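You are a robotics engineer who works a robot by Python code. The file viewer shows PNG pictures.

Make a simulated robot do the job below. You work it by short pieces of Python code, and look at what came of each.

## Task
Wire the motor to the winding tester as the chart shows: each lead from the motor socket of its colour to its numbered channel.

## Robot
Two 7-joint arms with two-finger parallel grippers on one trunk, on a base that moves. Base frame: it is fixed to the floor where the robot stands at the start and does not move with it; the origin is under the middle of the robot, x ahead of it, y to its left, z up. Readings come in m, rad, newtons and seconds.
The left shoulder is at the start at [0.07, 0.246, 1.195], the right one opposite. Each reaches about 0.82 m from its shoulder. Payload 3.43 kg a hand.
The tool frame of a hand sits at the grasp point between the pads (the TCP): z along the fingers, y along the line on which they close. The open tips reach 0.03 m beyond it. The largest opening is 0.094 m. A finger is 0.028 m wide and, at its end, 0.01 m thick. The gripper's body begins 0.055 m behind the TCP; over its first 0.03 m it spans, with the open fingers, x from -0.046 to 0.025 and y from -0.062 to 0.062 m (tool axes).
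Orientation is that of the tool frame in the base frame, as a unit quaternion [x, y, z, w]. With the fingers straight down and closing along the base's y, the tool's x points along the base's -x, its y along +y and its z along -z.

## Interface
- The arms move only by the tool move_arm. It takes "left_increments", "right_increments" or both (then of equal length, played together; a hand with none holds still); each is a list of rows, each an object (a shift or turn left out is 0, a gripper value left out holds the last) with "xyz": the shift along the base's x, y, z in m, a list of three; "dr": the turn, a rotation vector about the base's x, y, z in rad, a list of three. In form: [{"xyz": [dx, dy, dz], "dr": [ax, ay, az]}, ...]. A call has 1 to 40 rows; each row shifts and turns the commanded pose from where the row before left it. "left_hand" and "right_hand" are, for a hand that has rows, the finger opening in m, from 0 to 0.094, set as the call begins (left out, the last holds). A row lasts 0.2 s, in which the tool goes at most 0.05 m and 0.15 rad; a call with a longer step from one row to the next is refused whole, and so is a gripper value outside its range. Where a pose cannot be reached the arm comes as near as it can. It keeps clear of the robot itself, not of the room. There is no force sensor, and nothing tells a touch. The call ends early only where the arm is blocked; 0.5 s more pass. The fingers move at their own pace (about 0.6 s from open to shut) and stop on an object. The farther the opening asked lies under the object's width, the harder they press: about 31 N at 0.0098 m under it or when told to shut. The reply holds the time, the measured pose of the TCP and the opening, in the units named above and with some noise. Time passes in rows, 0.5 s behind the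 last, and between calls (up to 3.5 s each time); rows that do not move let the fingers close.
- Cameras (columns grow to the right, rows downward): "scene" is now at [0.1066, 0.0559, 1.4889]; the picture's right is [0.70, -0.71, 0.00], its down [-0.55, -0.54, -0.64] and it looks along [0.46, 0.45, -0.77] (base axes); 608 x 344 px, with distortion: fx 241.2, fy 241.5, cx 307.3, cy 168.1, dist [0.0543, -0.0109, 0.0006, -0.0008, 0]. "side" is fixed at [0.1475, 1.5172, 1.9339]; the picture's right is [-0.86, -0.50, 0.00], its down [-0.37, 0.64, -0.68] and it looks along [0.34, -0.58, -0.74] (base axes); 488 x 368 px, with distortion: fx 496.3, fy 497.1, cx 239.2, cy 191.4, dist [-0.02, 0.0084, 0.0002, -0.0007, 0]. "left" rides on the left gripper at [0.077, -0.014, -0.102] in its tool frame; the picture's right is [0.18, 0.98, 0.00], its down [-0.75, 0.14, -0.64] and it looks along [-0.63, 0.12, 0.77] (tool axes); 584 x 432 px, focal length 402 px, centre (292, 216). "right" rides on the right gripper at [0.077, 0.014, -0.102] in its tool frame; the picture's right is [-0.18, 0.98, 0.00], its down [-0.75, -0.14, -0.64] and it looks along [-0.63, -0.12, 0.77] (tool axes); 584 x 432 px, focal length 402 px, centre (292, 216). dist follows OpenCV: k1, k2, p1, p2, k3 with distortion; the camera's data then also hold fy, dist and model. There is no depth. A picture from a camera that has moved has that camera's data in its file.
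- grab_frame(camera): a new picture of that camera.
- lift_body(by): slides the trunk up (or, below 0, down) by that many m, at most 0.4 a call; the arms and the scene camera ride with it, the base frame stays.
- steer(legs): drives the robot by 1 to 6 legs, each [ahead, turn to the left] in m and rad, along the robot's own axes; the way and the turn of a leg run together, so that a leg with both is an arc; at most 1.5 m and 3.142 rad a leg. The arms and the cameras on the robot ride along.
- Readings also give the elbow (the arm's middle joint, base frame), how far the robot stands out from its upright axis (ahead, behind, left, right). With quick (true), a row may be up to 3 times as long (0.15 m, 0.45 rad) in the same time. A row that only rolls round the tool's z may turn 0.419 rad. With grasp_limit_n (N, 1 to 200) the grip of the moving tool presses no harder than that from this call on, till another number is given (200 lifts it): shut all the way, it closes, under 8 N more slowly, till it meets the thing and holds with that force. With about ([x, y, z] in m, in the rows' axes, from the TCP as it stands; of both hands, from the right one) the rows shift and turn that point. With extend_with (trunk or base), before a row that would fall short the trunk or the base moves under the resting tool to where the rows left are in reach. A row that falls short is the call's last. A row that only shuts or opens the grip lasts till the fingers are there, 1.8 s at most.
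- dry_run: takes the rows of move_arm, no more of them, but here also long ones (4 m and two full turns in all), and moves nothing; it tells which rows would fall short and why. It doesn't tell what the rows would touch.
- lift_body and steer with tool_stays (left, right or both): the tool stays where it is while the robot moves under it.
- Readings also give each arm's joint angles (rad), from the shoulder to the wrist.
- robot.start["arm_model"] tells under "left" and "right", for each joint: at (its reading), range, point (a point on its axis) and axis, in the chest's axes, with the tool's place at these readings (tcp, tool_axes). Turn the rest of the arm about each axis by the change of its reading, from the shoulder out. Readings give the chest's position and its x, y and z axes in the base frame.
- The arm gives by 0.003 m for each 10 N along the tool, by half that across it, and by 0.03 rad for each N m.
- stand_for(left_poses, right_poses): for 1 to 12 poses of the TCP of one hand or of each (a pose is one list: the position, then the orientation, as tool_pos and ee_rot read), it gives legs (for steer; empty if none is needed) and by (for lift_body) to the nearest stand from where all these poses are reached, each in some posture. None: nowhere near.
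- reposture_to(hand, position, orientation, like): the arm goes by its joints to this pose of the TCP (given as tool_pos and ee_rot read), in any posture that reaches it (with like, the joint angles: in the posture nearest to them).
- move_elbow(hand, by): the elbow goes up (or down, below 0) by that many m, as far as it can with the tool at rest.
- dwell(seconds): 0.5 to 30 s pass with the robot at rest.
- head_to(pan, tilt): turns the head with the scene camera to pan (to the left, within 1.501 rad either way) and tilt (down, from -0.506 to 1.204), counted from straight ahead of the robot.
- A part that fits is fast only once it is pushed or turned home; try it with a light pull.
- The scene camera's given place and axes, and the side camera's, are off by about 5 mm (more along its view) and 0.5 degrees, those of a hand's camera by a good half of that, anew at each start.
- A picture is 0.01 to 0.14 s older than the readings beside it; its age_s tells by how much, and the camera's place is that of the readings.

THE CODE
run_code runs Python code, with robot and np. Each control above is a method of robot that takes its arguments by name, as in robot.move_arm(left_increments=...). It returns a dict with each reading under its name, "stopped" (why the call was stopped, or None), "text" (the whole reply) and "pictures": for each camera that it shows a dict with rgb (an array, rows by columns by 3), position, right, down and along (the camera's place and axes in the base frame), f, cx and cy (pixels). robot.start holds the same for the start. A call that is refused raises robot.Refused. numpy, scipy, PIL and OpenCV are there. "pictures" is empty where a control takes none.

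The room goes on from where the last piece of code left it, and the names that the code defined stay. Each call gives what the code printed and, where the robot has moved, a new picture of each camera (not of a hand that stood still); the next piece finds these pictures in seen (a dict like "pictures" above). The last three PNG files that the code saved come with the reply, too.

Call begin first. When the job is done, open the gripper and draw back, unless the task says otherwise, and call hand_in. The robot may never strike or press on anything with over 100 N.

Request:
begin()

```text
The code runs in /workdir/runs/start0.
time_s: 0.0
left_tool_pos: [0.3906, 0.4388, 1.1527]
left_ee_rot: [0.0, 1.0, 0.0, 0.0]
left_grip_width: 0.0939
left_joint angles: [2.878, -0.154, -0.693, 1.948, 0.684, -1.3, -0.44]
left_elbow: [0.1669, 0.2207, 1.4681]
right_tool_pos: [0.353, 0.0681, 1.1971]
right_ee_rot: [0.001, 1.0, 0.0, 0.001]
right_grip_width: 0.0937
right_joint angles: [2.485, 0.117, 1.276, 1.67, 1.963, 1.679, -2.32]
right_elbow: [0.2517, -0.2515, 1.4194]
trunk travel left (down, up): [-0.775, 0.065]
robot x, y, heading: [0.0009, -0.0012, 0.001]
stands out: [0.446, 0.272, 0.5, 0.314]
chest position: [0.0004, 0.0005, 1.1936]
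chest axes: [[1.0, 0.0, -0.0001], [0.0, 1.0, -0.0001], [0.0001, 0.0001, 1.0]]
head pan, tilt: [0.778, 0.873]
at 0 s; pictures: scene, right, left, side
```

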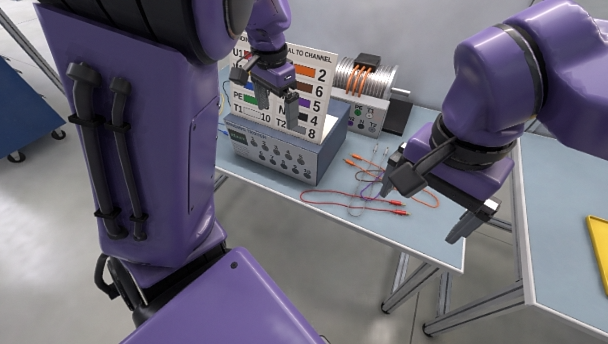

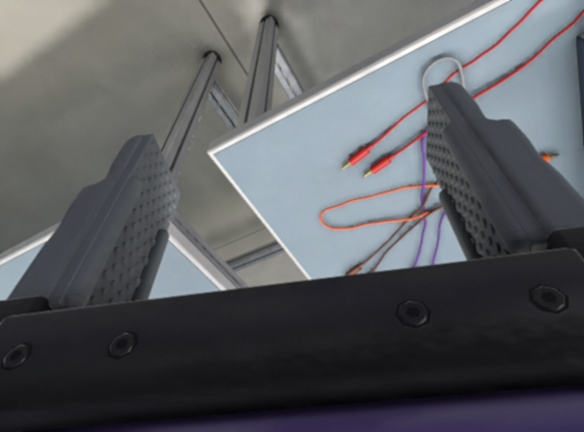

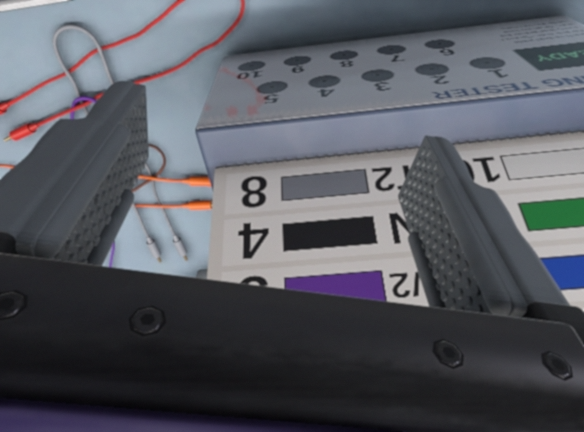

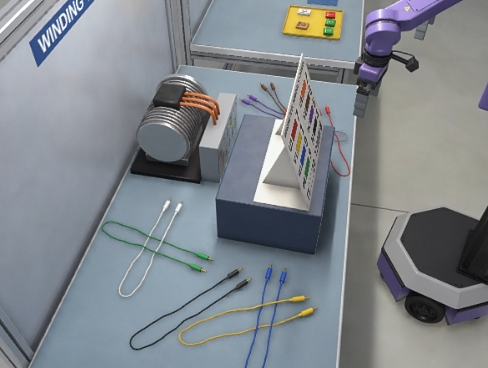

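```python
import cv2, json
from PIL import Image
print(robot.start.keys())
for k,v in robot.start.items():
    if k not in('pictures',): print(k, v)
for c,p in robot.start['pictures'].items():
    print(c,{k:(v if k!='rgb' else v.shape) for k,v in p.items()})
def save(p,name,s=2,crop=None):
    im=p['rgb'] if isinstance(p,dict) else p
    if crop is not None: im=im[crop[1]:crop[3],crop[0]:crop[2]]
    im=cv2.resize(im,None,fx=s,fy=s,interpolation=cv2.INTER_CUBIC)
    Image.fromarray(im).save(name)
P=robot.start['pictures']
save(P['scene'],'a.png',4,(200,20,480,260))
save(P['side'],'b.png',3)
```

```text
dict_keys(['stopped', 'text', 'time_s', 'left_tool_pos', 'left_ee_rot', 'left_grip_width', 'left_joint angles', 'left_elbow', 'right_tool_pos', 'right_ee_rot', 'right_grip_width', 'right_joint angles', 'right_elbow', 'trunk travel left (down, up)', 'robot x, y, heading', 'stands out', 'chest position', 'chest axes', 'head pan, tilt', 'pictures', 'arm_model'])
stopped None
text time_s: 0.0
left_tool_pos: [0.3906, 0.4388, 1.1527]
left_ee_rot: [0.0, 1.0, 0.0, 0.0]
left_grip_width: 0.0939
left_joint angles: [2.878, -0.154, -0.693, 1.948, 0.684, -1.3, -0.44]
left_elbow: [0.1669, 0.2207, 1.4681]
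right_tool_pos: [0.353, 0.0681, 1.1971]
right_ee_rot: [0.001, 1.0, 0.0, 0.001]
right_grip_width: 0.0937
right_joint angles: [2.485, 0.117, 1.276, 1.67, 1.963, 1.679, -2.32]
right_elbow: [0.2517, -0.2515, 1.4194]
trunk travel left (down, up): [-0.775, 0.065]
robot x, y, heading: [0.0009, -0.0012, 0.001]
stands out: [0.446, 0.272, 0.5, 0.314]
chest position: [0.0004, 0.0005, 1.1936]
chest axes: [[1.0, 0.0, -0.0001], [0.0, 1.0, -0.0001], [0.0001, 0.0001, 1.0]]
head pan, tilt: [0.778, 0.873]
time_s 0.0
left_tool_pos [0.3906, 0.4388, 1.1527]
left_ee_rot [0.0, 1.0, 0.0, 0.0]
left_grip_width 0.0939
left_joint angles [2.878, -0.154, -0.693, 1.948, 0.684, -1.3, -0.44]
left_elbow [0.1669, 0.2207, 1.4681]
right_tool_pos [0.353, 0.0681, 1.1971]
right_ee_rot [0.001, 1.0, 0.0, 0.001]
right_grip_width 0.0937
right_joint angles [2.485, 0.117, 1.276, 1.67, 1.963, 1.679, -2.32]
right_elbow [0.2517, -0.2515, 1.4194]
trunk travel left (down, up) [-0.775, 0.065]
robot x, y, heading [0.0009, -0.0012, 0.001]
stands out [0.446, 0.272, 0.5, 0.314]
chest position [0.0004, 0.0005, 1.1936]
chest axes [[1.0, 0.0, -0.0001], [0.0, 1.0, -0.0001], [0.0001, 0.0001, 1.0]]
head pan, tilt [0.778, 0.873]
arm_model {'left': {'at': [2.87752, -0.15429, -0.6922, 1.94814, 0.68382, -1.30062, -0.44052], 'range': [[-1.15192, 2.96706], [-0.40143, 2.56563], [-2.56563, 2.56563], [0.03491, 2.51327], [-2.86234, 2.86234], [-2.86234, 2.86234], [-3.00197, 3.00197]], 'point': [[0.0699, 0.1769, 0.0001], [0.0699, 0.2461, 0.0001], [0.0923, 0.2328, 0.083], [0.1673, 0.2203, 0.2731], [0.2492, 0.2918, 0.2501], [0.3901, 0.438, 0.1477], [0.3901, 0.438, 0.0927]], 'axis': [[0.0, -1.0, -0.0001], [-0.9654, 0.0, 0.261], [-0.2579, 0.1538, -0.9539], [-0.5852, 0.7607, 0.2809], [-0.6196, -0.643, 0.4502], [0.369, -0.7833, 0.5003], [-0.0003, 0.0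, 1.0]], 'slides': [False, False, False, False, False, False, False], 'tcp': [0.3901, 0.438, -0.0423], 'tool_axes': [[-1.0, 0.0001, -0.0003], [0.0001, 1.0, 0.0], [0.0003, 0.0, -1.0]]}, 'right': {'at': [2.48465, 0.11676, 1.27671, 1.67063, 1.96367, 1.67953, -2.31972], 'range': [[-1.15192, 2.96706], [-0.40143, 2.56563], [-2.56563, 2.56563], [0.03491, 2.51327], [-2.86234, 2.86234], [-2.86234, 2.86234], [-3.00197, 3.00197]], 'point': [[0.0699, -0.1772, 0.0001], [0.0699, -0.2464, 0.0], [0.1225, -0.2566, 0.0684], [0.2543, -0.252, 0.2252], [0.2983, -0.1501, 0.2303], [0.3519, 0.0676, 0.1924], [0.352, 0.0677, 0.1374]], 'axis': [[0.0, -1.0, -0.0001], [0.7919, 0.0001, -0.6106], [0.6064, -0.1166, 0.7865], [-0.7373, 0.2878, 0.6112], [0.2357, 0.9574, -0.1666], [-0.633, 0.5913, -0.4997], [0.0012, 0.0021, -1.0]], 'slides': [False, False, False, False, False, False, False], 'tcp': [0.3521, 0.068, 0.0024], 'tool_axes': [[-1.0, 0.0011, -0.0012], [0.0011, 1.0, 0.0021], [0.0012, 0.0021, -1.0]]}}
scene {'position': array([0.1066, 0.0559, 1.4889]), 'right': array([ 0.7024, -0.7118,  0.    ]), 'down': array([-0.5455, -0.5383, -0.6424]), 'along': array([ 0.4573,  0.4512, -0.7663]), 'f': 241.2, 'cx': 307.3, 'cy': 168.1, 'fy': 241.5, 'dist': array([ 0.0543, -0.0109,  0.0006, -0.0008,  0.    ]), 'model': 'radial', 'age_s': 0.023, 'rgb': (344, 608, 3)}
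right {'position': array([0.2761, 0.0822, 1.2995]), 'right': array([0.1854, 0.9827, 0.0018]), 'down': array([ 0.7534, -0.1433,  0.6417]), 'along': array([ 0.6309, -0.1176, -0.7669]), 'f': 402.2, 'cx': 292.0, 'cy': 216.0, 'age_s': 0.033, 'rgb': (432, 584, 3)}
left {'position': array([0.3141, 0.4237, 1.2553]), 'right': array([-0.1843,  0.9828, -0.0022]), 'down': array([0.7533, 0.1426, 0.642 ]), 'along': array([ 0.6313,  0.1166, -0.7667]), 'f': 402.2, 'cx': 292.0, 'cy': 216.0, 'age_s': 0.046, 'rgb': (432, 584, 3)}
side {'position': array([0.1475, 1.5172, 1.9339]), 'right': array([-0.8632, -0.5049,  0.    ]), 'down': array([-0.3716,  0.6353, -0.677 ]), 'along': array([ 0.3418, -0.5843, -0.736 ]), 'f': 496.3, 'cx': 239.2, 'cy': 191.4, 'fy': 497.1, 'dist': array([-0.02  ,  0.0084,  0.0002, -0.0007,  0.    ]), 'model': 'radial', 'age_s': 0.045, 'rgb': (368, 488, 3)}
at 0 s; pictures: a.png, b.png
```

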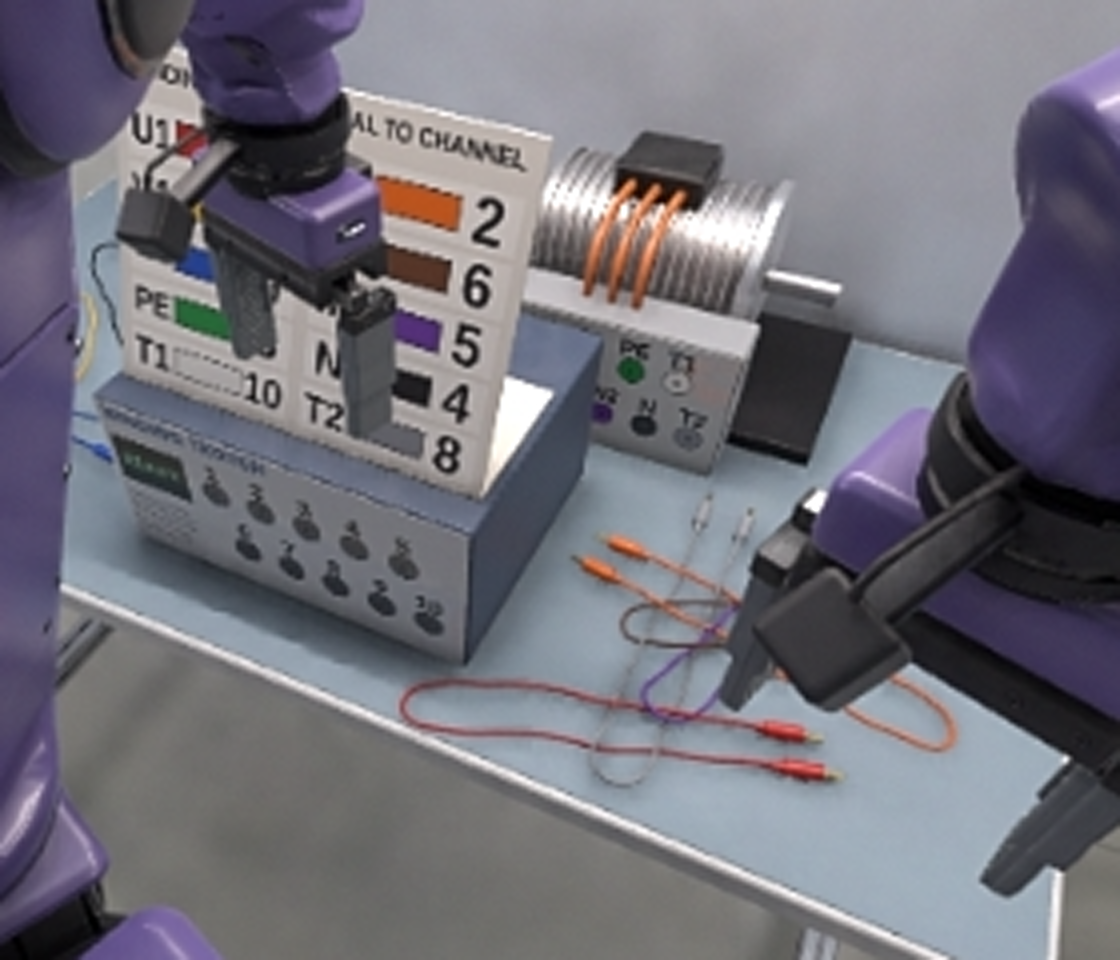

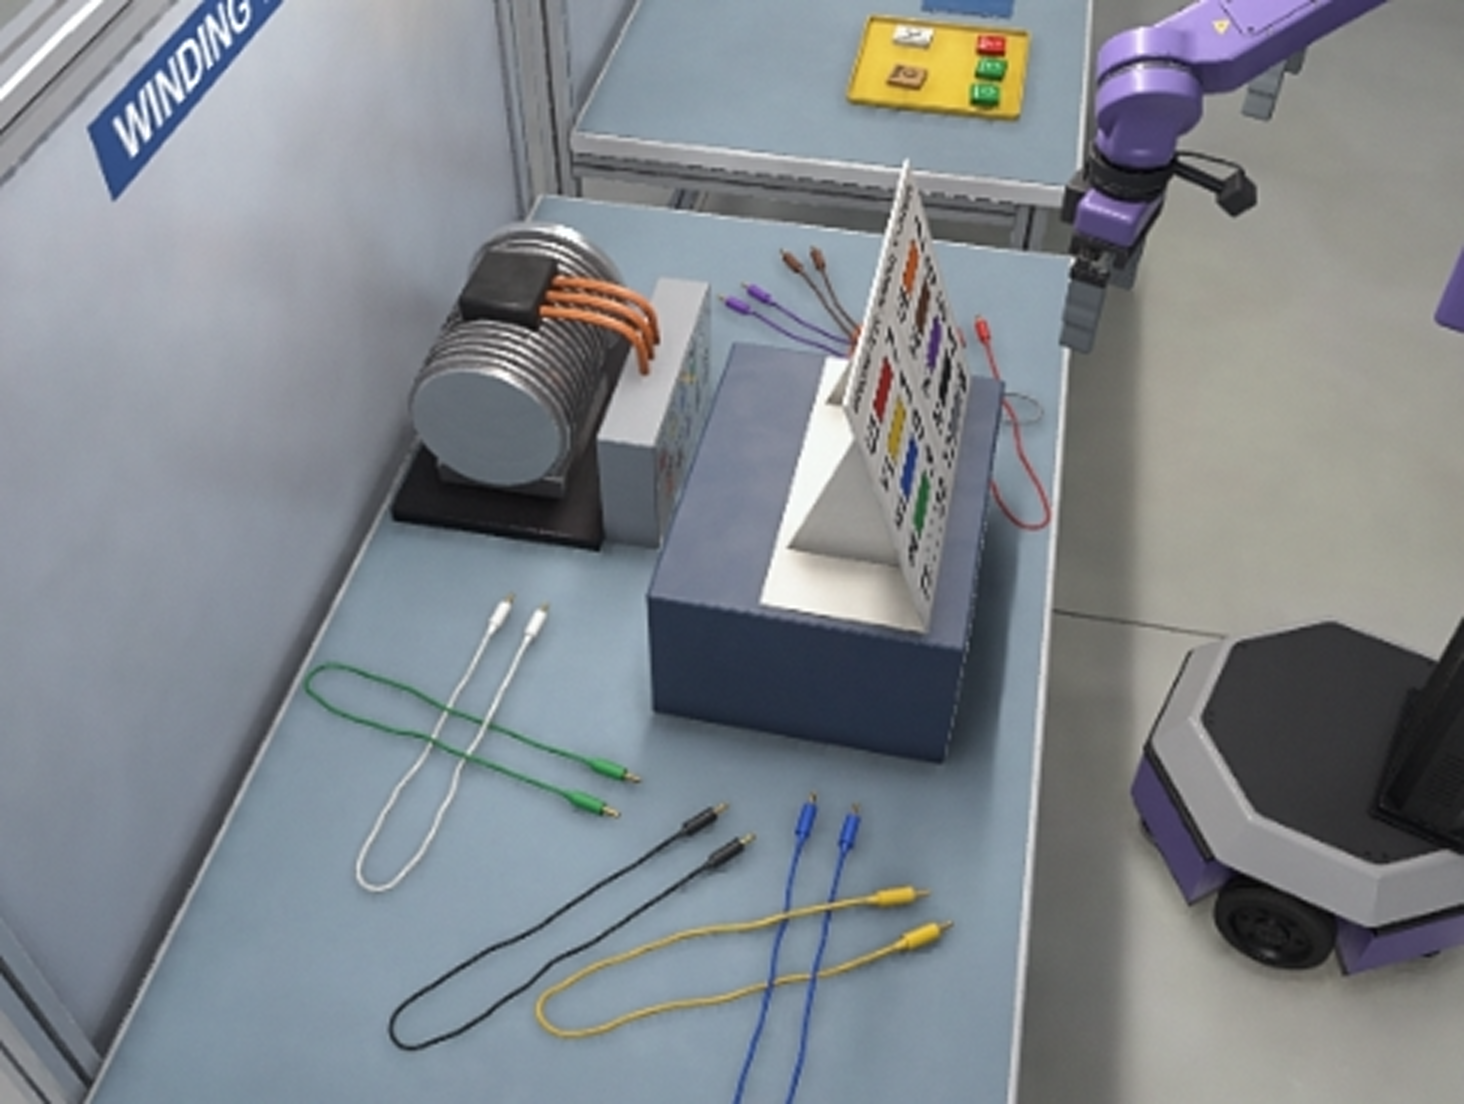

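```python
from scipy.spatial.transform import Rotation as Rot
np.set_printoptions(precision=4,suppress=True,linewidth=160)
def K(p): return np.array([[p['f'],0,p['cx']],[0,p.get('fy',p['f']),p['cy']],[0,0,1.]])
def Rc(p):
    M=np.array([p['right'],p['down'],p['along']],float).T
    u,s,vt=np.linalg.svd(M); return u@vt
def ray(p,u,v):
    d=p.get('dist')
    if d is not None:
        x,y=cv2.undistortPoints(np.array([[[u,v]]],float),K(p),np.array(d,float))[0,0]
    else: x,y=(u-p['cx'])/p['f'],(v-p['cy'])/p['f']
    r=Rc(p)@np.array([x,y,1.]); return np.array(p['position'],float), r/np.linalg.norm(r)
def proj(p,X):
    X=np.atleast_2d(np.array(X,float)); c=(X-p['position'])@Rc(p)
    d=p.get('dist')
    uv,_=cv2.projectPoints(c,np.zeros(3),np.zeros(3),K(p),np.array(d,float) if d is not None else np.zeros(5))
    uv=uv.reshape(-1,2); return uv if len(uv)>1 else uv[0]
def tri(obs):
    A=np.zeros((3,3));b=np.zeros(3);rs=[]
    for p,u,v in obs:
        o,r=ray(p,u,v);M=np.eye(3)-np.outer(r,r);A+=M;b+=M@o;rs.append((o,M))
    X=np.linalg.solve(A,b); return X,[round(float(np.linalg.norm(M@(X-o))),4) for o,M in rs]
def onz(p,u,v,z):
    o,r=ray(p,u,v); return o+r*(z-o[2])/r[2]
def onplane(p,u,v,X0,n):
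    o,r=ray(p,u,v); return o+r*((np.array(X0)-o)@n)/(r@n)
sc,sd,lf,rt=P['scene'],P['side'],P['left'],P['right']
def A(u,v): return (sc,200+u/4,20+v/4)
def B(u,v): return (sd,u/3,v/3)
print('table corner',tri([(sc,464,270),(rt,210,152)]))
print('red plug1',tri([A(797,770),(rt,357,156)]))
print('red plug2',tri([A(785,730),(rt,380,164)]))
print('red loop',tri([A(402,708),B(1035,526)]))
print('tester top front right',tri([A(470,532),B(1003,381),(lf,197,129)]))
print('tester top back right',tri([A(602,337),B(733,343)]))
print('tester top front left',tri([A(95,397),B(962,649)]))
print('chart top right',tri([A(552,135),B(907,160)]))
print('motorbox top front right',tri([A(757,323),B(709,283)]))
```

```text
table corner (array([ 0.5397, -0.0831,  0.8235]), [0.005, 0.005])
red plug1 (array([0.5907, 0.1196, 0.8039]), [0.0016, 0.0016])
red plug2 (array([0.5579, 0.1381, 0.8823]), [0.0011, 0.0011])
red loop (array([0.4135, 0.388 , 0.801 ]), [0.003, 0.003])
tester top front right (array([0.4791, 0.3794, 0.9688]), [0.0018, 0.0025, 0.0034])
tester top back right (array([0.7442, 0.4639, 0.9666]), [0.0017, 0.0017])
tester top front left (array([0.3752, 0.7173, 0.9643]), [0.0006, 0.0006])
chart top right (array([0.5902, 0.4255, 1.209 ]), [0.0009, 0.0009])
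motorbox top front right (array([0.8338, 0.3728, 0.9671]), [0.0128, 0.0128])
at 0 s; pictures: none, as the robot has not moved
```

```python
def ortho(p,z,x0,x1,y0,y1,res=0.0015,grid=0.1):
    # image up = +x, image left = +y
    xs=np.arange(x1,x0,-res); ys=np.arange(y1,y0,-res)
    X,Y=np.meshgrid(xs,ys,indexing='ij')
    pts=np.stack([X.ravel(),Y.ravel(),np.full(X.size,z)],1)
    uv=proj(p,pts).reshape(X.shape+(2,)).astype(np.float32)
    im=cv2.remap(p['rgb'],uv[...,0],uv[...,1],cv2.INTER_CUBIC)
    im=np.ascontiguousarray(im)
    if grid:
      for g in np.arange(np.ceil(x0/grid)*grid,x1,grid):
        r=int((x1-g)/res); cv2.line(im,(0,r),(im.shape[1],r),(255,255,0),1); cv2.putText(im,'%.2f'%g,(2,r-2),0,0.45,(255,0,255),1)
      for g in np.arange(np.ceil(y0/grid)*grid,y1,grid):
        c=int((y1-g)/res); cv2.line(im,(c,0),(c,im.shape[0]),(255,255,0),1); cv2.putText(im,'%.2f'%g,(c+2,12),0,0.45,(255,0,255),1)
    return im
Image.fromarray(ortho(sd,0.80,-0.2,1.3,-0.3,1.7)).save('a.png')
Image.fromarray(ortho(sc,0.80,-0.2,1.3,-0.3,1.7)).save('b.png')
```

```text
at 0 s; pictures: a.png, b.png
```

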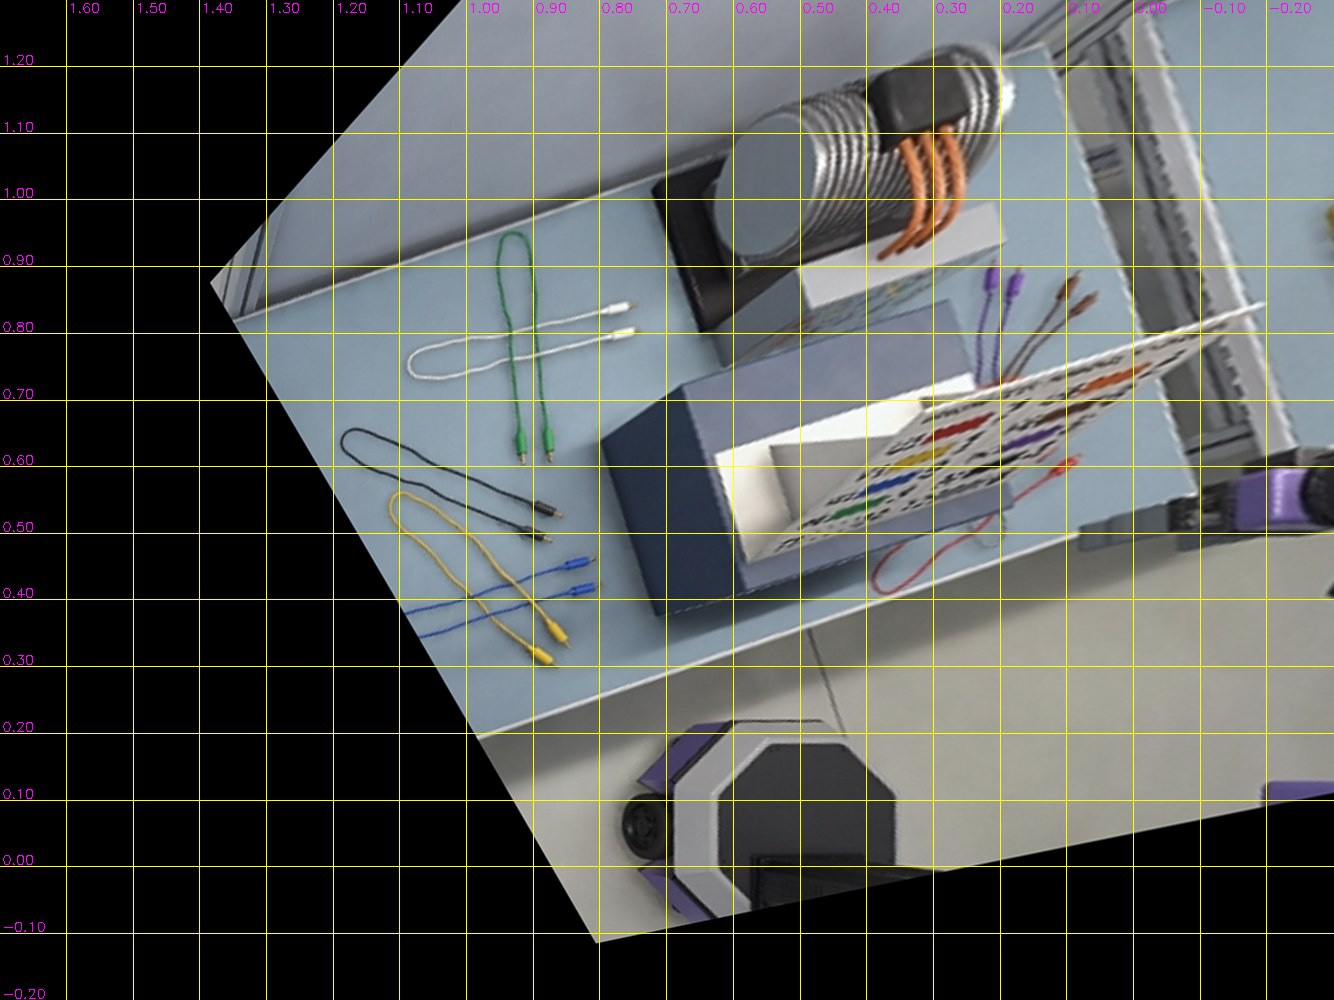

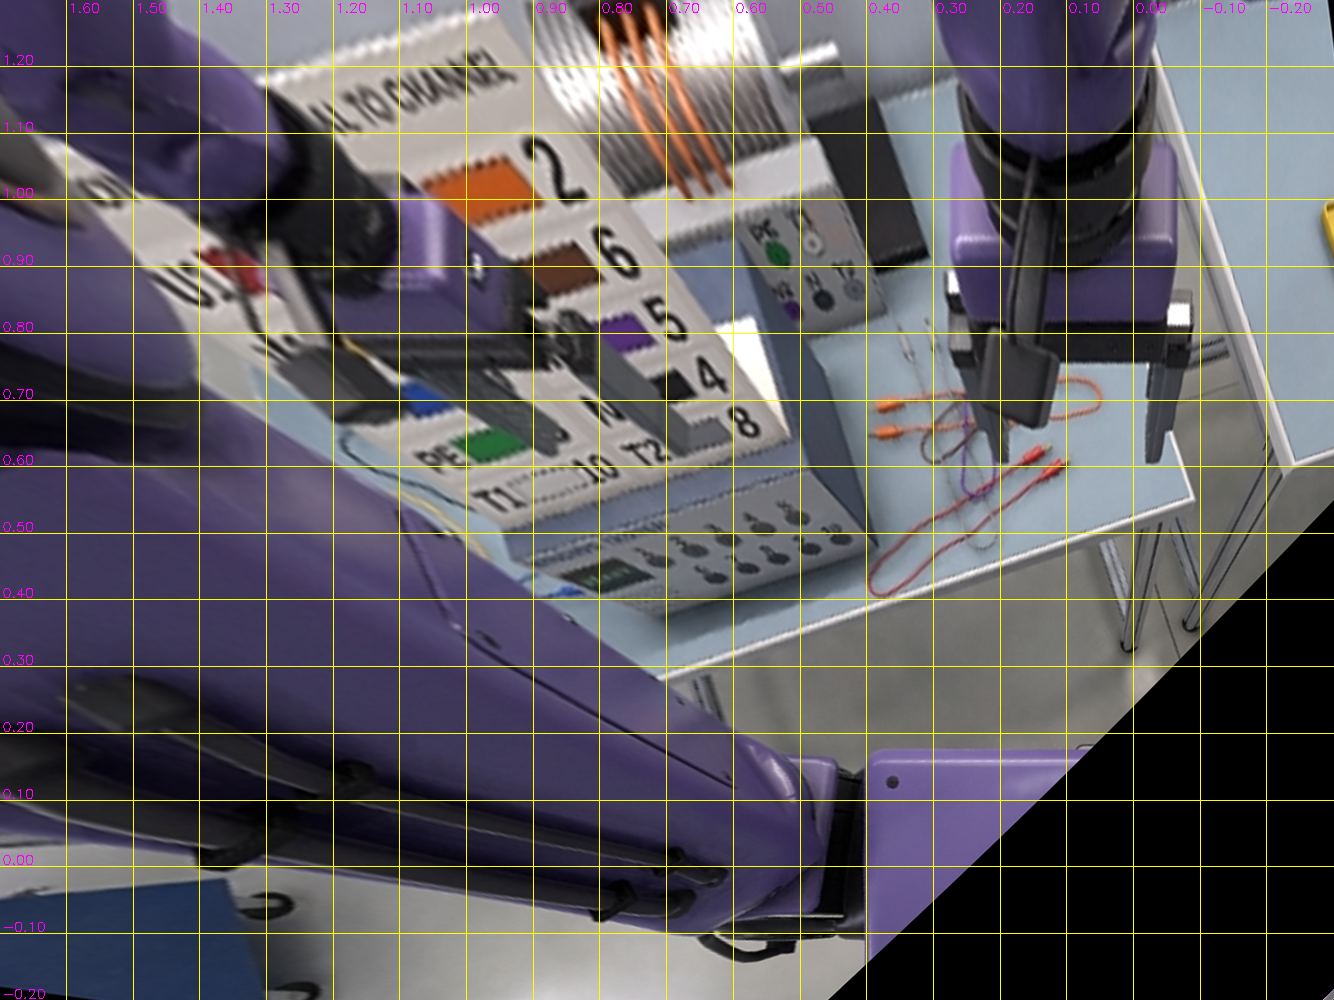

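```python
S=dict(robot.start)
def upd(r):
    global S
    S.update({k:v for k,v in r.items() if k!='pictures'})
    if r.get('stopped'): print('STOPPED:',r['stopped'])
    return r
def pose(h): return np.array(S[h+'_tool_pos'],float), Rot.from_quat(S[h+'_ee_rot'])
def rows_to(p0,R0,p1,R1,step=0.045,astep=0.14,nmin=1):
    dp=np.array(p1)-p0; dr=(R1*R0.inv()).as_rotvec()
    n=max(nmin,int(np.ceil(np.linalg.norm(dp)/step)),int(np.ceil(np.linalg.norm(dr)/astep)))
    return [{'xyz':(dp/n).tolist(),'dr':(dr/n).tolist()} for _ in range(n)]
def path_rows(h,wps,**kw):
    p,R=pose(h); rows=[]
    for w in wps:
        p1=p if w[0] is None else np.array(w[0],float); R1=R if w[1] is None else w[1]
        rows+=rows_to(p,R,p1,R1,**kw); p,R=p1,R1
    return rows,p,R
def go(h,wps,grip=None,step=0.045,astep=0.14,nmin=1,verbose=True,**kw):
    rows,p,R=path_rows(h,wps,step=step,astep=astep,nmin=nmin)
    for i in range(0,len(rows),40):
        a={h+'_increments':rows[i:i+40]}
        if grip is not None: a[h+'_hand']=grip
        r=upd(robot.move_arm(**a,**kw))
        if r['stopped']: break
    q,Q=pose(h)
    if verbose: print(h,'at',q,'err',(q-p)*1000,'mm',np.round((Q*R.inv()).as_rotvec(),3),'grip',S[h+'_grip_width'])
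    return r
def dry(h,wps):
    p,R=pose(h); rows=[]
    for w in wps:
        p1=p if w[0] is None else np.array(w[0],float); R1=R if w[1] is None else w[1]
        rows.append({'xyz':(p1-p).tolist(),'dr':(R1*R.inv()).as_rotvec().tolist()}); p,R=p1,R1
    r=robot.dry_run(**{h+'_increments':rows}); return r['text']
DOWN=Rot.from_quat([0,1,0,0])
def Rd(yaw,pitch=0):
    # fingers down, yaw about z, pitch>0 tips the fingers forward
    return Rot.from_euler('z',yaw)*Rot.from_euler('y',-pitch)*DOWN
print(dry('right',[([0.55,0.12,1.2],Rd(0.6,0.0))]))
print(dry('right',[([0.62,0.12,1.15],Rd(0.8,0.0))]))
r=upd(robot.head_to(pan=0.45,tilt=0.75)); print(r['text'])
```

```text
right hand would fall short: row 1 (row 1: joint 7 at its end (1 is at the shoulder); short by 0.082 m and 0.244 rad; no clear posture reaches the last pose from here; it does with the base 0.1 m ahead and 0.0 to the left; it does with the tool turned by [0.506, -0.105, 0.0] rad about the base axes; with extend_with the robot looks for a place from which the rows are in reach)
right hand would fall short: row 1 (row 1: joint 7 at its end (1 is at the shoulder); short by 0.145 m and 0.419 rad; no clear posture reaches the last pose from here; it does with the base 0.2 m ahead and 0.0 to the left; it does with the tool turned by [0.384, -0.367, 0.0] rad about the base axes; with extend_with the robot looks for a place from which the rows are in reach)
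time_s: 1.2
left_tool_pos: [0.3906, 0.4388, 1.1527]
left_ee_rot: [0.0, 1.0, 0.0, 0.0]
left_grip_width: 0.0939
left_joint angles: [2.878, -0.154, -0.693, 1.948, 0.684, -1.3, -0.44]
left_elbow: [0.1669, 0.2207, 1.4681]
right_tool_pos: [0.353, 0.0682, 1.1972]
right_ee_rot: [0.001, 1.0, 0.0, 0.001]
right_grip_width: 0.0937
right_joint angles: [2.485, 0.117, 1.276, 1.67, 1.963, 1.679, -2.32]
right_elbow: [0.2517, -0.2515, 1.4194]
trunk travel left (down, up): [-0.775, 0.065]
robot x, y, heading: [0.0009, -0.0012, 0.001]
stands out: [0.446, 0.272, 0.5, 0.314]
chest position: [0.0004, 0.0005, 1.1936]
chest axes: [[1.0, 0.0, -0.0001], [0.0, 1.0, -0.0002], [0.0001, 0.0002, 1.0]]
head pan, tilt: [0.45, 0.752]
at 1 s; pictures: scene, side
```

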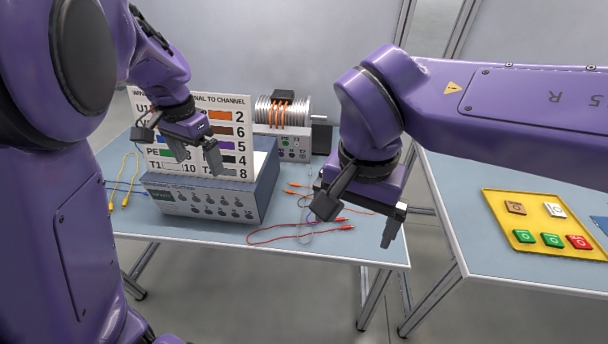

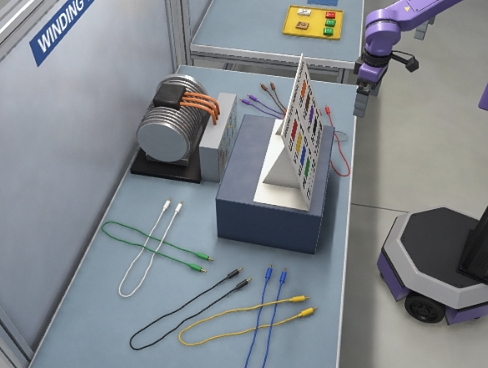

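```python
AM=robot.start['arm_model']
def fk(h,q,full=False):
    m=AM[h]; R=np.eye(3); t=np.zeros(3); pts=[];axs=[]
    for i in range(7):
        a=np.array(m['axis'][i]); a=a/np.linalg.norm(a); p=np.array(m['point'][i])
        pts.append(R@p+t); axs.append(R@a)
        th=q[i]-m['at'][i]
        Kx=np.array([[0,-a[2],a[1]],[a[2],0,-a[0]],[-a[1],a[0],0]])
        Ri=np.eye(3)+np.sin(th)*Kx+(1-np.cos(th))*Kx@Kx
        t=t+R@(p-Ri@p); R=R@Ri
    P_=R@np.array(m['tcp'])+t; Q=R@np.array(m['tool_axes']).T
    return (P_,Q,np.array(pts),np.array(axs)) if full else (P_,Q)
def chest(): return np.array(S['chest position']), np.array(S['chest axes']).T
def ik(h,p,R,q0,ch=None,iters=120,margin=0.05):
    c,C=ch if ch is not None else chest()
    pl=C.T@(np.array(p)-c); Rl=C.T@R.as_matrix()
    lo,hi=np.array(AM[h]['range']).T; lo=lo+margin; hi=hi-margin
    q=np.clip(np.array(q0,float),lo,hi)
    for it in range(iters):
        P_,Q,pts,axs=fk(h,q,True)
        e=np.r_[pl-P_,0.3*Rot.from_matrix(Rl@Q.T).as_rotvec()]
        if np.linalg.norm(e)<2e-4: break
        J=np.vstack([np.cross(axs,P_-pts).T,0.3*axs.T])
        for k in range(3):
            dq=J.T@np.linalg.solve(J@J.T+1e-3*np.eye(6),e)
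            bad=((q<=lo+1e-9)&(dq<0))|((q>=hi-1e-9)&(dq>0))
            if not bad.any(): break
            J[:,bad]=0
        dq*=min(1,0.4/(np.abs(dq).max()+1e-9))
        q=np.clip(q+dq,lo,hi)
    return q,np.linalg.norm(e)
def iks(h,p,R,n=30,ch=None,seed=0):
    rng=np.random.default_rng(seed); lo,hi=np.array(AM[h]['range']).T; out=[]
    for i in range(n):
        q,e=ik(h,p,R,rng.uniform(lo,hi),ch)
        if e<1e-3: out.append(q)
    return out
for h in('left','right'):
    print(fk(h,S[h+'_joint angles']),fk(h,np.zeros(7),True))
save(seen['scene'],'a.png',5,(100,60,380,270))
```

```text
(array([ 0.3901,  0.4383, -0.0421]), array([[-1.    , -0.0016,  0.0016],
       [-0.0016,  1.    ,  0.0001],
       [-0.0016,  0.0001, -1.    ]])) (array([ 0.07  ,  0.2462, -0.8139]), array([[-1.    , -0.0001, -0.    ],
       [-0.0001,  1.    ,  0.0001],
       [ 0.    ,  0.0001, -1.    ]]), array([[ 0.0699,  0.1769,  0.0001],
       [ 0.0699,  0.2461,  0.0001],
       [ 0.0699,  0.2462, -0.0868],
       [ 0.0403,  0.2462, -0.2894],
       [ 0.0701,  0.2462, -0.3965],
       [ 0.07  ,  0.2462, -0.6239],
       [ 0.07  ,  0.2462, -0.6789]]), array([[ 0.    , -1.    , -0.0001],
       [ 1.    ,  0.    ,  0.    ],
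       [-0.    , -0.0001,  1.    ],
       [-0.    ,  1.    ,  0.    ],
       [ 0.0001, -0.0001,  1.    ],
       [ 0.0001, -0.8659,  0.5001],
       [ 0.    , -0.0001,  1.    ]]))
(array([0.3527, 0.0679, 0.0026]), array([[-1.    ,  0.0015,  0.0026],
       [ 0.0015,  1.    ,  0.0025],
       [-0.0026,  0.0025, -1.    ]])) (array([ 0.0699, -0.2464, -0.8139]), array([[-1.    , -0.    , -0.    ],
       [-0.    ,  1.    , -0.0001],
       [ 0.    , -0.0001, -1.    ]]), array([[ 0.0699, -0.1772,  0.0001],
       [ 0.0698, -0.2464,  0.0002],
       [ 0.07  , -0.2465, -0.0867],
       [ 0.0403, -0.2465, -0.2894],
       [ 0.0699, -0.2465, -0.3965],
       [ 0.07  , -0.2465, -0.6239],
       [ 0.0699, -0.2465, -0.6789]]), array([[ 0.    , -1.    , -0.0001],
       [-1.    ,  0.    , -0.0001],
       [ 0.0001,  0.0001, -1.    ],
       [ 0.    ,  1.    ,  0.    ],
       [ 0.0001, -0.0001, -1.    ],
       [ 0.    , -0.866 , -0.5001],
       [-0.    , -0.0001, -1.    ]]))
at 1 s; pictures: a.png
```

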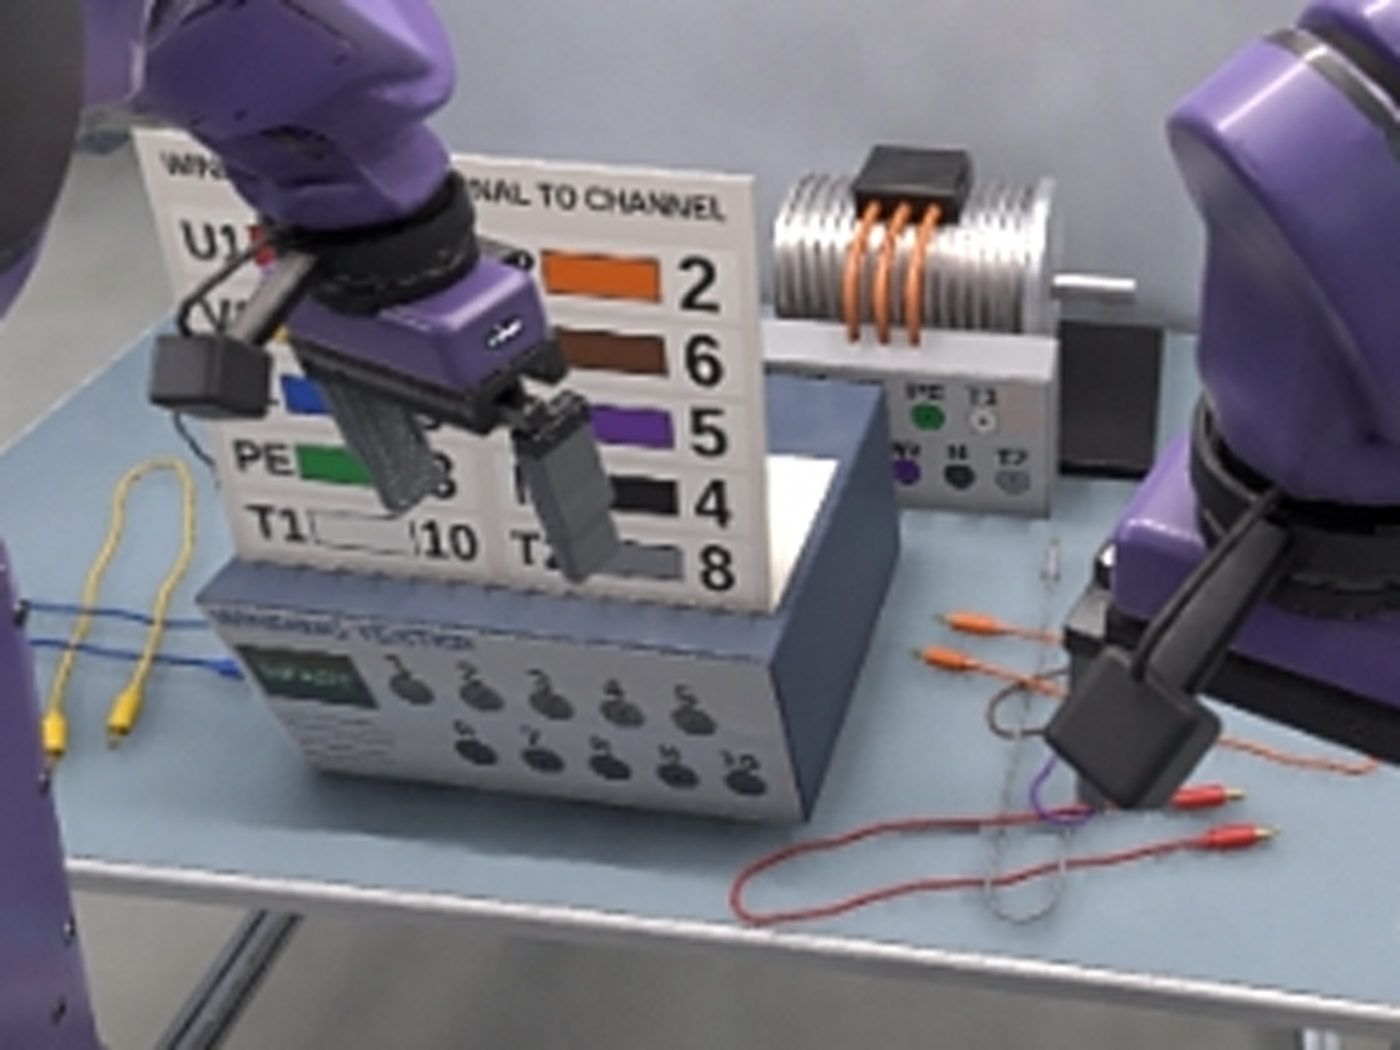

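```python
print(dry('left',[([0.28,0.30,1.05],Rd(0,0.4))]))
print(dry('right',[([0.30,-0.25,1.05],Rd(0,0.4))]))
go('left',[([0.28,0.30,1.05],Rd(0,0.4))])
r=go('right',[([0.30,-0.25,1.05],Rd(0,0.4))])
r=upd(robot.head_to(pan=0.75,tilt=0.65)); print(r['text'])
save(r['pictures']['scene'],'a.png',5,(190,70,450,280))
```

```text
left hand would fall short: row 1 (row 1: the arm would meet the robot's body; short by 0.142 m and 0.279 rad; the last pose is in reach with the trunk moved by -0.2 m; with extend_with the robot looks for a place from which the rows are in reach)
right hand would fall short: row 1 (row 1: joint 4 at its end (1 is at the shoulder); short by 0.134 m and 0.157 rad; the last pose is in reach with the trunk moved by -0.2 m; with extend_with the robot looks for a place from which the rows are in reach)
left at [0.3575 0.3945 1.1225] err [77.5 94.5 72.5] mm [ 0.     0.28  -0.002] grip 0.0939
right at [ 0.3204 -0.1288  1.1063] err [ 20.4 121.2  56.3] mm [0.004 0.156 0.003] grip 0.0937
time_s: 6.1
left_tool_pos: [0.3562, 0.3943, 1.1226]
left_ee_rot: [0.001, 0.998, 0.0, 0.06]
left_grip_width: 0.0939
left_joint angles: [2.965, -0.34, -0.679, 2.257, 0.866, -1.096, -0.688]
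left_elbow: [0.1428, 0.1658, 1.4672]
right_tool_pos: [0.3203, -0.1293, 1.1065]
right_ee_rot: [-0.001, 0.993, 0.002, 0.121]
right_grip_width: 0.0937
right_joint angles: [2.681, 0.81, 0.974, 2.51, 1.599, 1.407, -2.105]
right_elbow: [0.1823, -0.4393, 1.3836]
trunk travel left (down, up): [-0.775, 0.065]
robot x, y, heading: [0.0009, -0.0012, 0.001]
stands out: [0.395, 0.272, 0.457, 0.514]
chest position: [-0.0003, 0.0011, 1.1941]
chest axes: [[1.0, 0.0, -0.0001], [0.0, 1.0, 0.0], [0.0001, 0.0, 1.0]]
head pan, tilt: [0.75, 0.651]
Traceback (most recent call last):
  File "code6", line 7, in <module>
    save(r['pictures']['scene'],'a.png',5,(190,70,450,280))
         ~~~~~~~~~~~~~^^^^^^^^^
KeyError: 'scene'
at 6 s; pictures: scene, right, left, side
```

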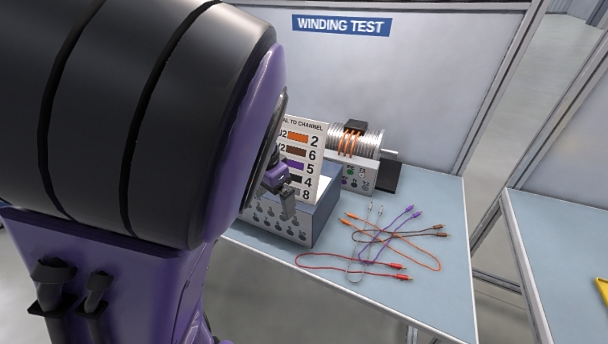

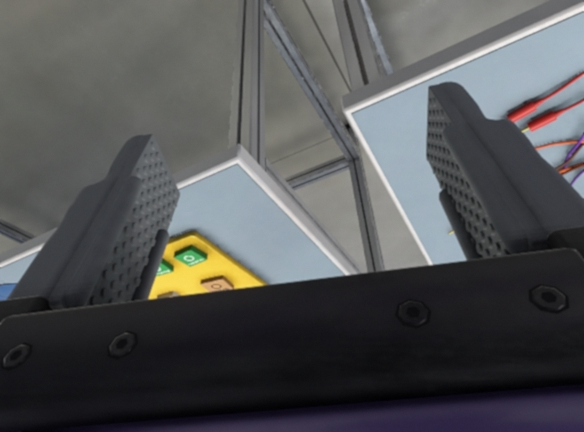

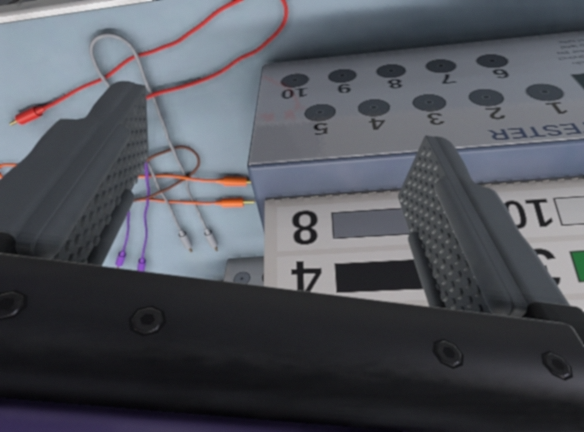

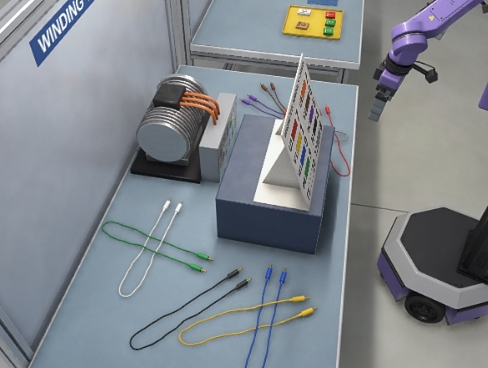

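```python
def show(h,p,R,ch=None,n=40):
    c,C=ch if ch is not None else chest()
    out=iks(h,p,R,n,ch)
    lo,hi=np.array(AM[h]['range']).T
    rows=[]
    for q in out:
        _,_,pts,_=fk(h,q,True); rows.append((pts[3][2],q,c+C@pts[3],np.minimum(q-lo,hi-q).min()))
    rows.sort(key=lambda x:x[0])
    for z,q,e,m in rows: print(np.round(q,2),'elbow',np.round(e,2),'margin %.2f'%m)
print('L'); show('left',[0.36,0.36,1.08],Rd(0,0.5))
print('R'); show('right',[0.40,-0.25,1.05],Rd(0,0.5))
```

```text
L
R
at 6 s; pictures: none, as the robot has not moved
```

```python
print('L'); show('left',[0.30,0.50,0.98],Rd(0.3,0.4))
print('R'); show('right',[0.45,-0.25,0.98],Rd(0,0.5))
```

```text
L
[-0.17  0.22 -2.21  2.4  -1.34 -2.81  1.03] elbow [0.04 0.33 0.92] margin 0.05
[-0.44  0.41 -2.19  2.4  -0.1   2.39  2.26] elbow [-0.02  0.38  0.95] margin 0.11
[ 0.92 -0.35 -1.81  2.4  -1.73  2.57  0.69] elbow [0.3  0.17 1.03] margin 0.05
[2.32 2.52 1.05 2.4  0.41 1.94 2.75] elbow [-0.08  0.44  1.03] margin 0.05
[2.31 2.51 1.06 2.4  0.42 1.93 2.76] elbow [-0.08  0.44  1.04] margin 0.06
[-1.1   0.73 -1.97  2.4  -1.48 -1.68  0.84] elbow [-0.1   0.46  1.09] margin 0.05
[-1.1   0.73 -1.97  2.4  -1.48 -1.67  0.84] elbow [-0.1   0.46  1.1 ] margin 0.05
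[ 1.37  2.3   1.55  2.4  -1.47 -1.16  0.79] elbow [-0.1   0.48  1.23] margin 0.11
[ 1.74 -0.35 -1.33  2.4  -1.66  1.7   0.81] elbow [0.35 0.17 1.23] margin 0.05
[ 1.29  2.3   1.6   2.4   1.07  1.11 -2.95] elbow [-0.09  0.48  1.24] margin 0.05
[ 1.24  2.3   1.62  2.4   1.09  1.07 -2.93] elbow [-0.09  0.48  1.25] margin 0.07
[ 1.85 -0.32 -1.27  2.4  -1.66  1.58  0.82] elbow [0.34 0.18 1.26] margin 0.08
[ 0.8   2.36  1.88  2.4  -1.44 -0.75  0.74] elbow [-0.06  0.47  1.33] margin 0.11
[ 0.73  2.38  1.92  2.4  -1.44 -0.69  0.73] elbow [-0.05  0.47  1.34] margin 0.11
[ 0.72  2.38  1.92  2.4  -1.44 -0.69  0.73] elbow [-0.05  0.47  1.34] margin 0.11
[ 0.49  2.45  2.03  2.4  -1.39 -0.49  0.67] elbow [-0.02  0.45  1.38] margin 0.11
[ 0.36  2.51  2.09  2.4  -1.34 -0.37  0.61] elbow [0.01 0.44 1.4 ] margin 0.06
[ 0.35  2.51  2.09  2.4   1.62  0.36 -2.71] elbow [0.01 0.44 1.4 ] margin 0.05
[ 0.34  2.51  2.09  2.4  -1.32 -0.36  0.6 ] elbow [0.01 0.44 1.41] margin 0.05
[ 0.34  2.52  2.09  2.4  -1.32 -0.35  0.6 ] elbow [0.01 0.44 1.41] margin 0.05
[ 0.34  2.52  2.09  2.4  -1.32 -0.35  0.6 ] elbow [0.01 0.44 1.41] margin 0.05
[ 2.71  0.14 -0.95  2.4   1.69 -0.56 -1.9 ] elbow [0.2  0.31 1.44] margin 0.11
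[ 2.88  0.26 -0.93  2.4  -1.81  0.35  1.05] elbow [0.16 0.34 1.45] margin 0.09
[ 2.88  0.26 -0.93  2.4  -1.82  0.35  1.05] elbow [0.16 0.34 1.45] margin 0.09
[ 2.88  0.26 -0.93  2.4   1.49 -0.34 -1.91] elbow [0.16 0.34 1.45] margin 0.08
[ 2.89  0.26 -0.93  2.4  -1.82  0.34  1.06] elbow [0.16 0.35 1.45] margin 0.08
[ 2.92  0.28 -0.93  2.4   1.44 -0.31 -1.89] elbow [0.15 0.35 1.45] margin 0.05
[ 2.92  0.28 -0.93  2.4  -1.86  0.31  1.09] elbow [0.15 0.35 1.45] margin 0.05
R
[ 0.55  1.22  2.46  2.37 -1.74 -1.72  1.51] elbow [ 0.15 -0.51  1.11] margin 0.10
[ 0.55  1.22  2.46  2.37 -1.74 -1.72  1.51] elbow [ 0.15 -0.51  1.11] margin 0.10
[ 0.56  1.22  2.45  2.37 -1.74 -1.72  1.51] elbow [ 0.15 -0.51  1.11] margin 0.11
[ 0.58  1.23  2.43  2.37  0.36  1.71 -2.67] elbow [ 0.15 -0.51  1.11] margin 0.14
[ 0.66  1.26  2.35  2.37 -1.73 -1.68  1.52] elbow [ 0.15 -0.51  1.12] margin 0.15
[ 1.12  1.33  1.87  2.37  0.51  1.54 -2.5 ] elbow [ 0.16 -0.52  1.16] margin 0.15
[ 1.38  1.34  1.6   2.37  0.55  1.48 -2.45] elbow [ 0.16 -0.52  1.18] margin 0.15
[ 1.42  1.34  1.56  2.37 -1.73 -1.48  1.55] elbow [ 0.16 -0.52  1.18] margin 0.15
[ 1.55  1.34  1.43  2.37  0.58  1.45 -2.42] elbow [ 0.16 -0.52  1.19] margin 0.14
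[-1.1   1.85 -2.22  2.37 -1.73 -1.32  1.58] elbow [ 0.17 -0.52  1.22] margin 0.05
[-1.1   1.86 -2.23  2.37 -1.73 -1.32  1.58] elbow [ 0.17 -0.52  1.23] margin 0.05
[ 2.08  1.28  0.87  2.37 -1.73 -1.31  1.58] elbow [ 0.17 -0.52  1.23] margin 0.15
[ 2.17  1.25  0.78  2.37 -1.73 -1.27  1.59] elbow [ 0.17 -0.51  1.24] margin 0.15
[-0.85  1.94 -2.49  2.37 -1.74 -1.21  1.6 ] elbow [ 0.18 -0.51  1.26] margin 0.07
[-0.83  1.94 -2.51  2.37 -1.74 -1.2   1.6 ] elbow [ 0.18 -0.51  1.26] margin 0.06
[ 2.52  1.03  0.39  2.37 -1.75 -1.02  1.64] elbow [ 0.18 -0.49  1.31] margin 0.15
[ 2.72  0.41  0.09  2.37  0.98  0.42 -1.44] elbow [ 0.21 -0.36  1.43] margin 0.15
[ 2.72  0.36  0.08  2.37  0.95  0.37 -1.36] elbow [ 0.21 -0.34  1.43] margin 0.14
[ 2.73  0.34  0.07  2.37  0.94  0.36 -1.33] elbow [ 0.21 -0.34  1.43] margin 0.14
[ 2.72 -0.31 -0.1   2.37 -1.12  0.36  1.11] elbow [ 0.21 -0.16  1.43] margin 0.09
[ 2.72 -0.31 -0.1   2.37 -1.12  0.36  1.11] elbow [ 0.21 -0.16  1.43] margin 0.09
[ 2.73 -0.08 -0.04  2.37 -0.55  0.18  0.5 ] elbow [ 0.21 -0.22  1.45] margin 0.15
[ 2.73 -0.05 -0.03  2.37  2.81 -0.17 -2.7 ] elbow [ 0.21 -0.23  1.45] margin 0.06
at 6 s; pictures: none, as the robot has not moved
```

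```python
AT=0.327
Nv=np.array([np.cos(AT),np.sin(AT),0]);Tv=np.array([-np.sin(AT),np.cos(AT),0]);Zv=np.array([0,0,1.])
def W(n,t,z): return n*Nv+t*Tv+z*Zv
def TF(p): p=np.array(p); return np.stack([p@Nv,p@Tv,p@Zv],-1)
r=upd(robot.steer(legs=[[0,1.357],[0.29,0],[0,-1.03]]))
r=upd(robot.move_elbow(hand='left',by=-0.15))
r=upd(robot.head_to(pan=0.1,tilt=0.75)); print(r['text'])
```

```text
time_s: 16.1
left_tool_pos: [0.2786, 0.768, 1.1221]
left_ee_rot: [-0.159, 0.985, 0.009, 0.06]
left_grip_width: 0.0939
left_joint angles: [2.965, -0.337, -0.677, 2.257, 0.862, -1.094, -0.686]
left_elbow: [0.1439, 0.4842, 1.4697]
right_tool_pos: [0.4092, 0.2589, 1.1057]
right_ee_rot: [-0.156, 0.98, 0.018, 0.121]
right_grip_width: 0.0937
right_joint angles: [2.683, 0.803, 0.976, 2.51, 1.595, 1.408, -2.094]
right_elbow: [0.3731, -0.0738, 1.3873]
trunk travel left (down, up): [-0.776, 0.064]
robot x, y, heading: [0.0603, 0.2795, 0.324]
stands out: [0.395, 0.272, 0.457, 0.513]
chest position: [0.0633, 0.2806, 1.1955]
chest axes: [[0.9491, 0.3148, -0.0001], [-0.3148, 0.9491, 0.0], [0.0001, 0.0, 1.0]]
head pan, tilt: [0.098, 0.75]
at 16 s; pictures: scene, right, left, side
```

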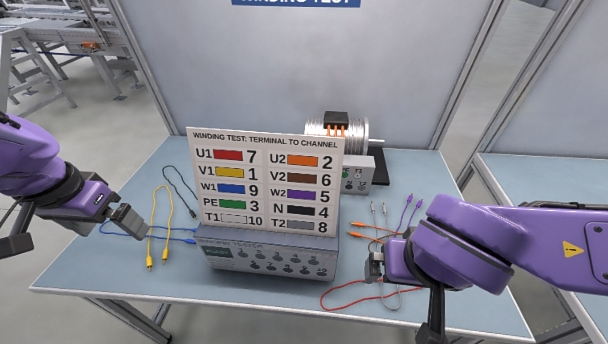

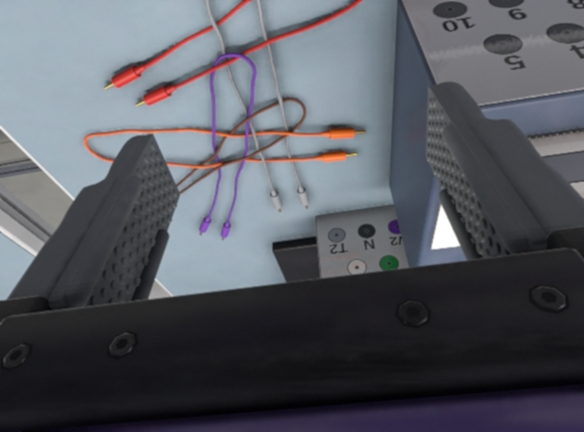

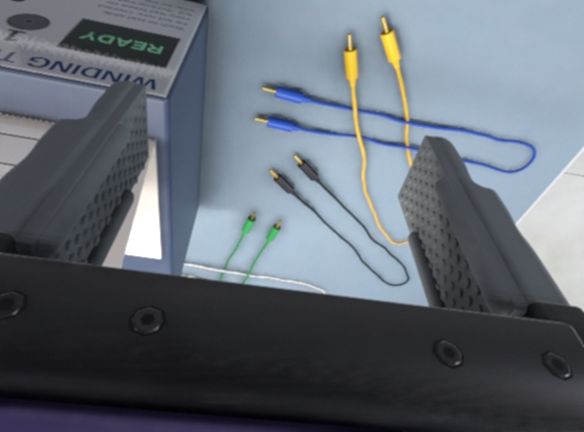

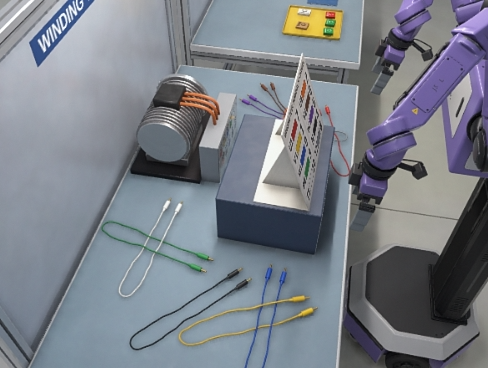

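```python
PIC={}
PIC['r1']=seen['right'];PIC['l1']=seen['left'];PIC['s1']=seen['scene']
save(seen['scene'],'a.png',6,(170,100,400,290))
def RT(yaw,pitch=0): return Rd(AT+yaw,pitch)
def drt(h,wps):
    t=dry(h,wps); print(t); return 'fall short' not in t
for p,R in [(W(0.70,0.0,1.05),RT(0.5,0.3)),(W(0.75,0.0,1.02),RT(0.8,0.3)),(W(0.78,-0.02,1.0),RT(1.0,0.3))]:
    drt('right',[(p,R)])
```

```text
right hand would fall short: row 1 (row 1: joint 7 at its end (1 is at the shoulder); short by 0.046 m and 0.087 rad; another posture of the arm reaches the last pose; with extend_with the robot looks for a place from which the rows are in reach)
right hand would fall short: row 1 (row 1: joint 7 at its end (1 is at the shoulder); short by 0.119 m and 0.314 rad; another posture of the arm reaches the last pose; with extend_with the robot looks for a place from which the rows are in reach)
right hand would fall short: row 1 (row 1: joint 7 at its end (1 is at the shoulder); short by 0.172 m and 0.506 rad; another posture of the arm reaches the last pose; with extend_with the robot looks for a place from which the rows are in reach)
at 16 s; pictures: scene, side, a.png
```

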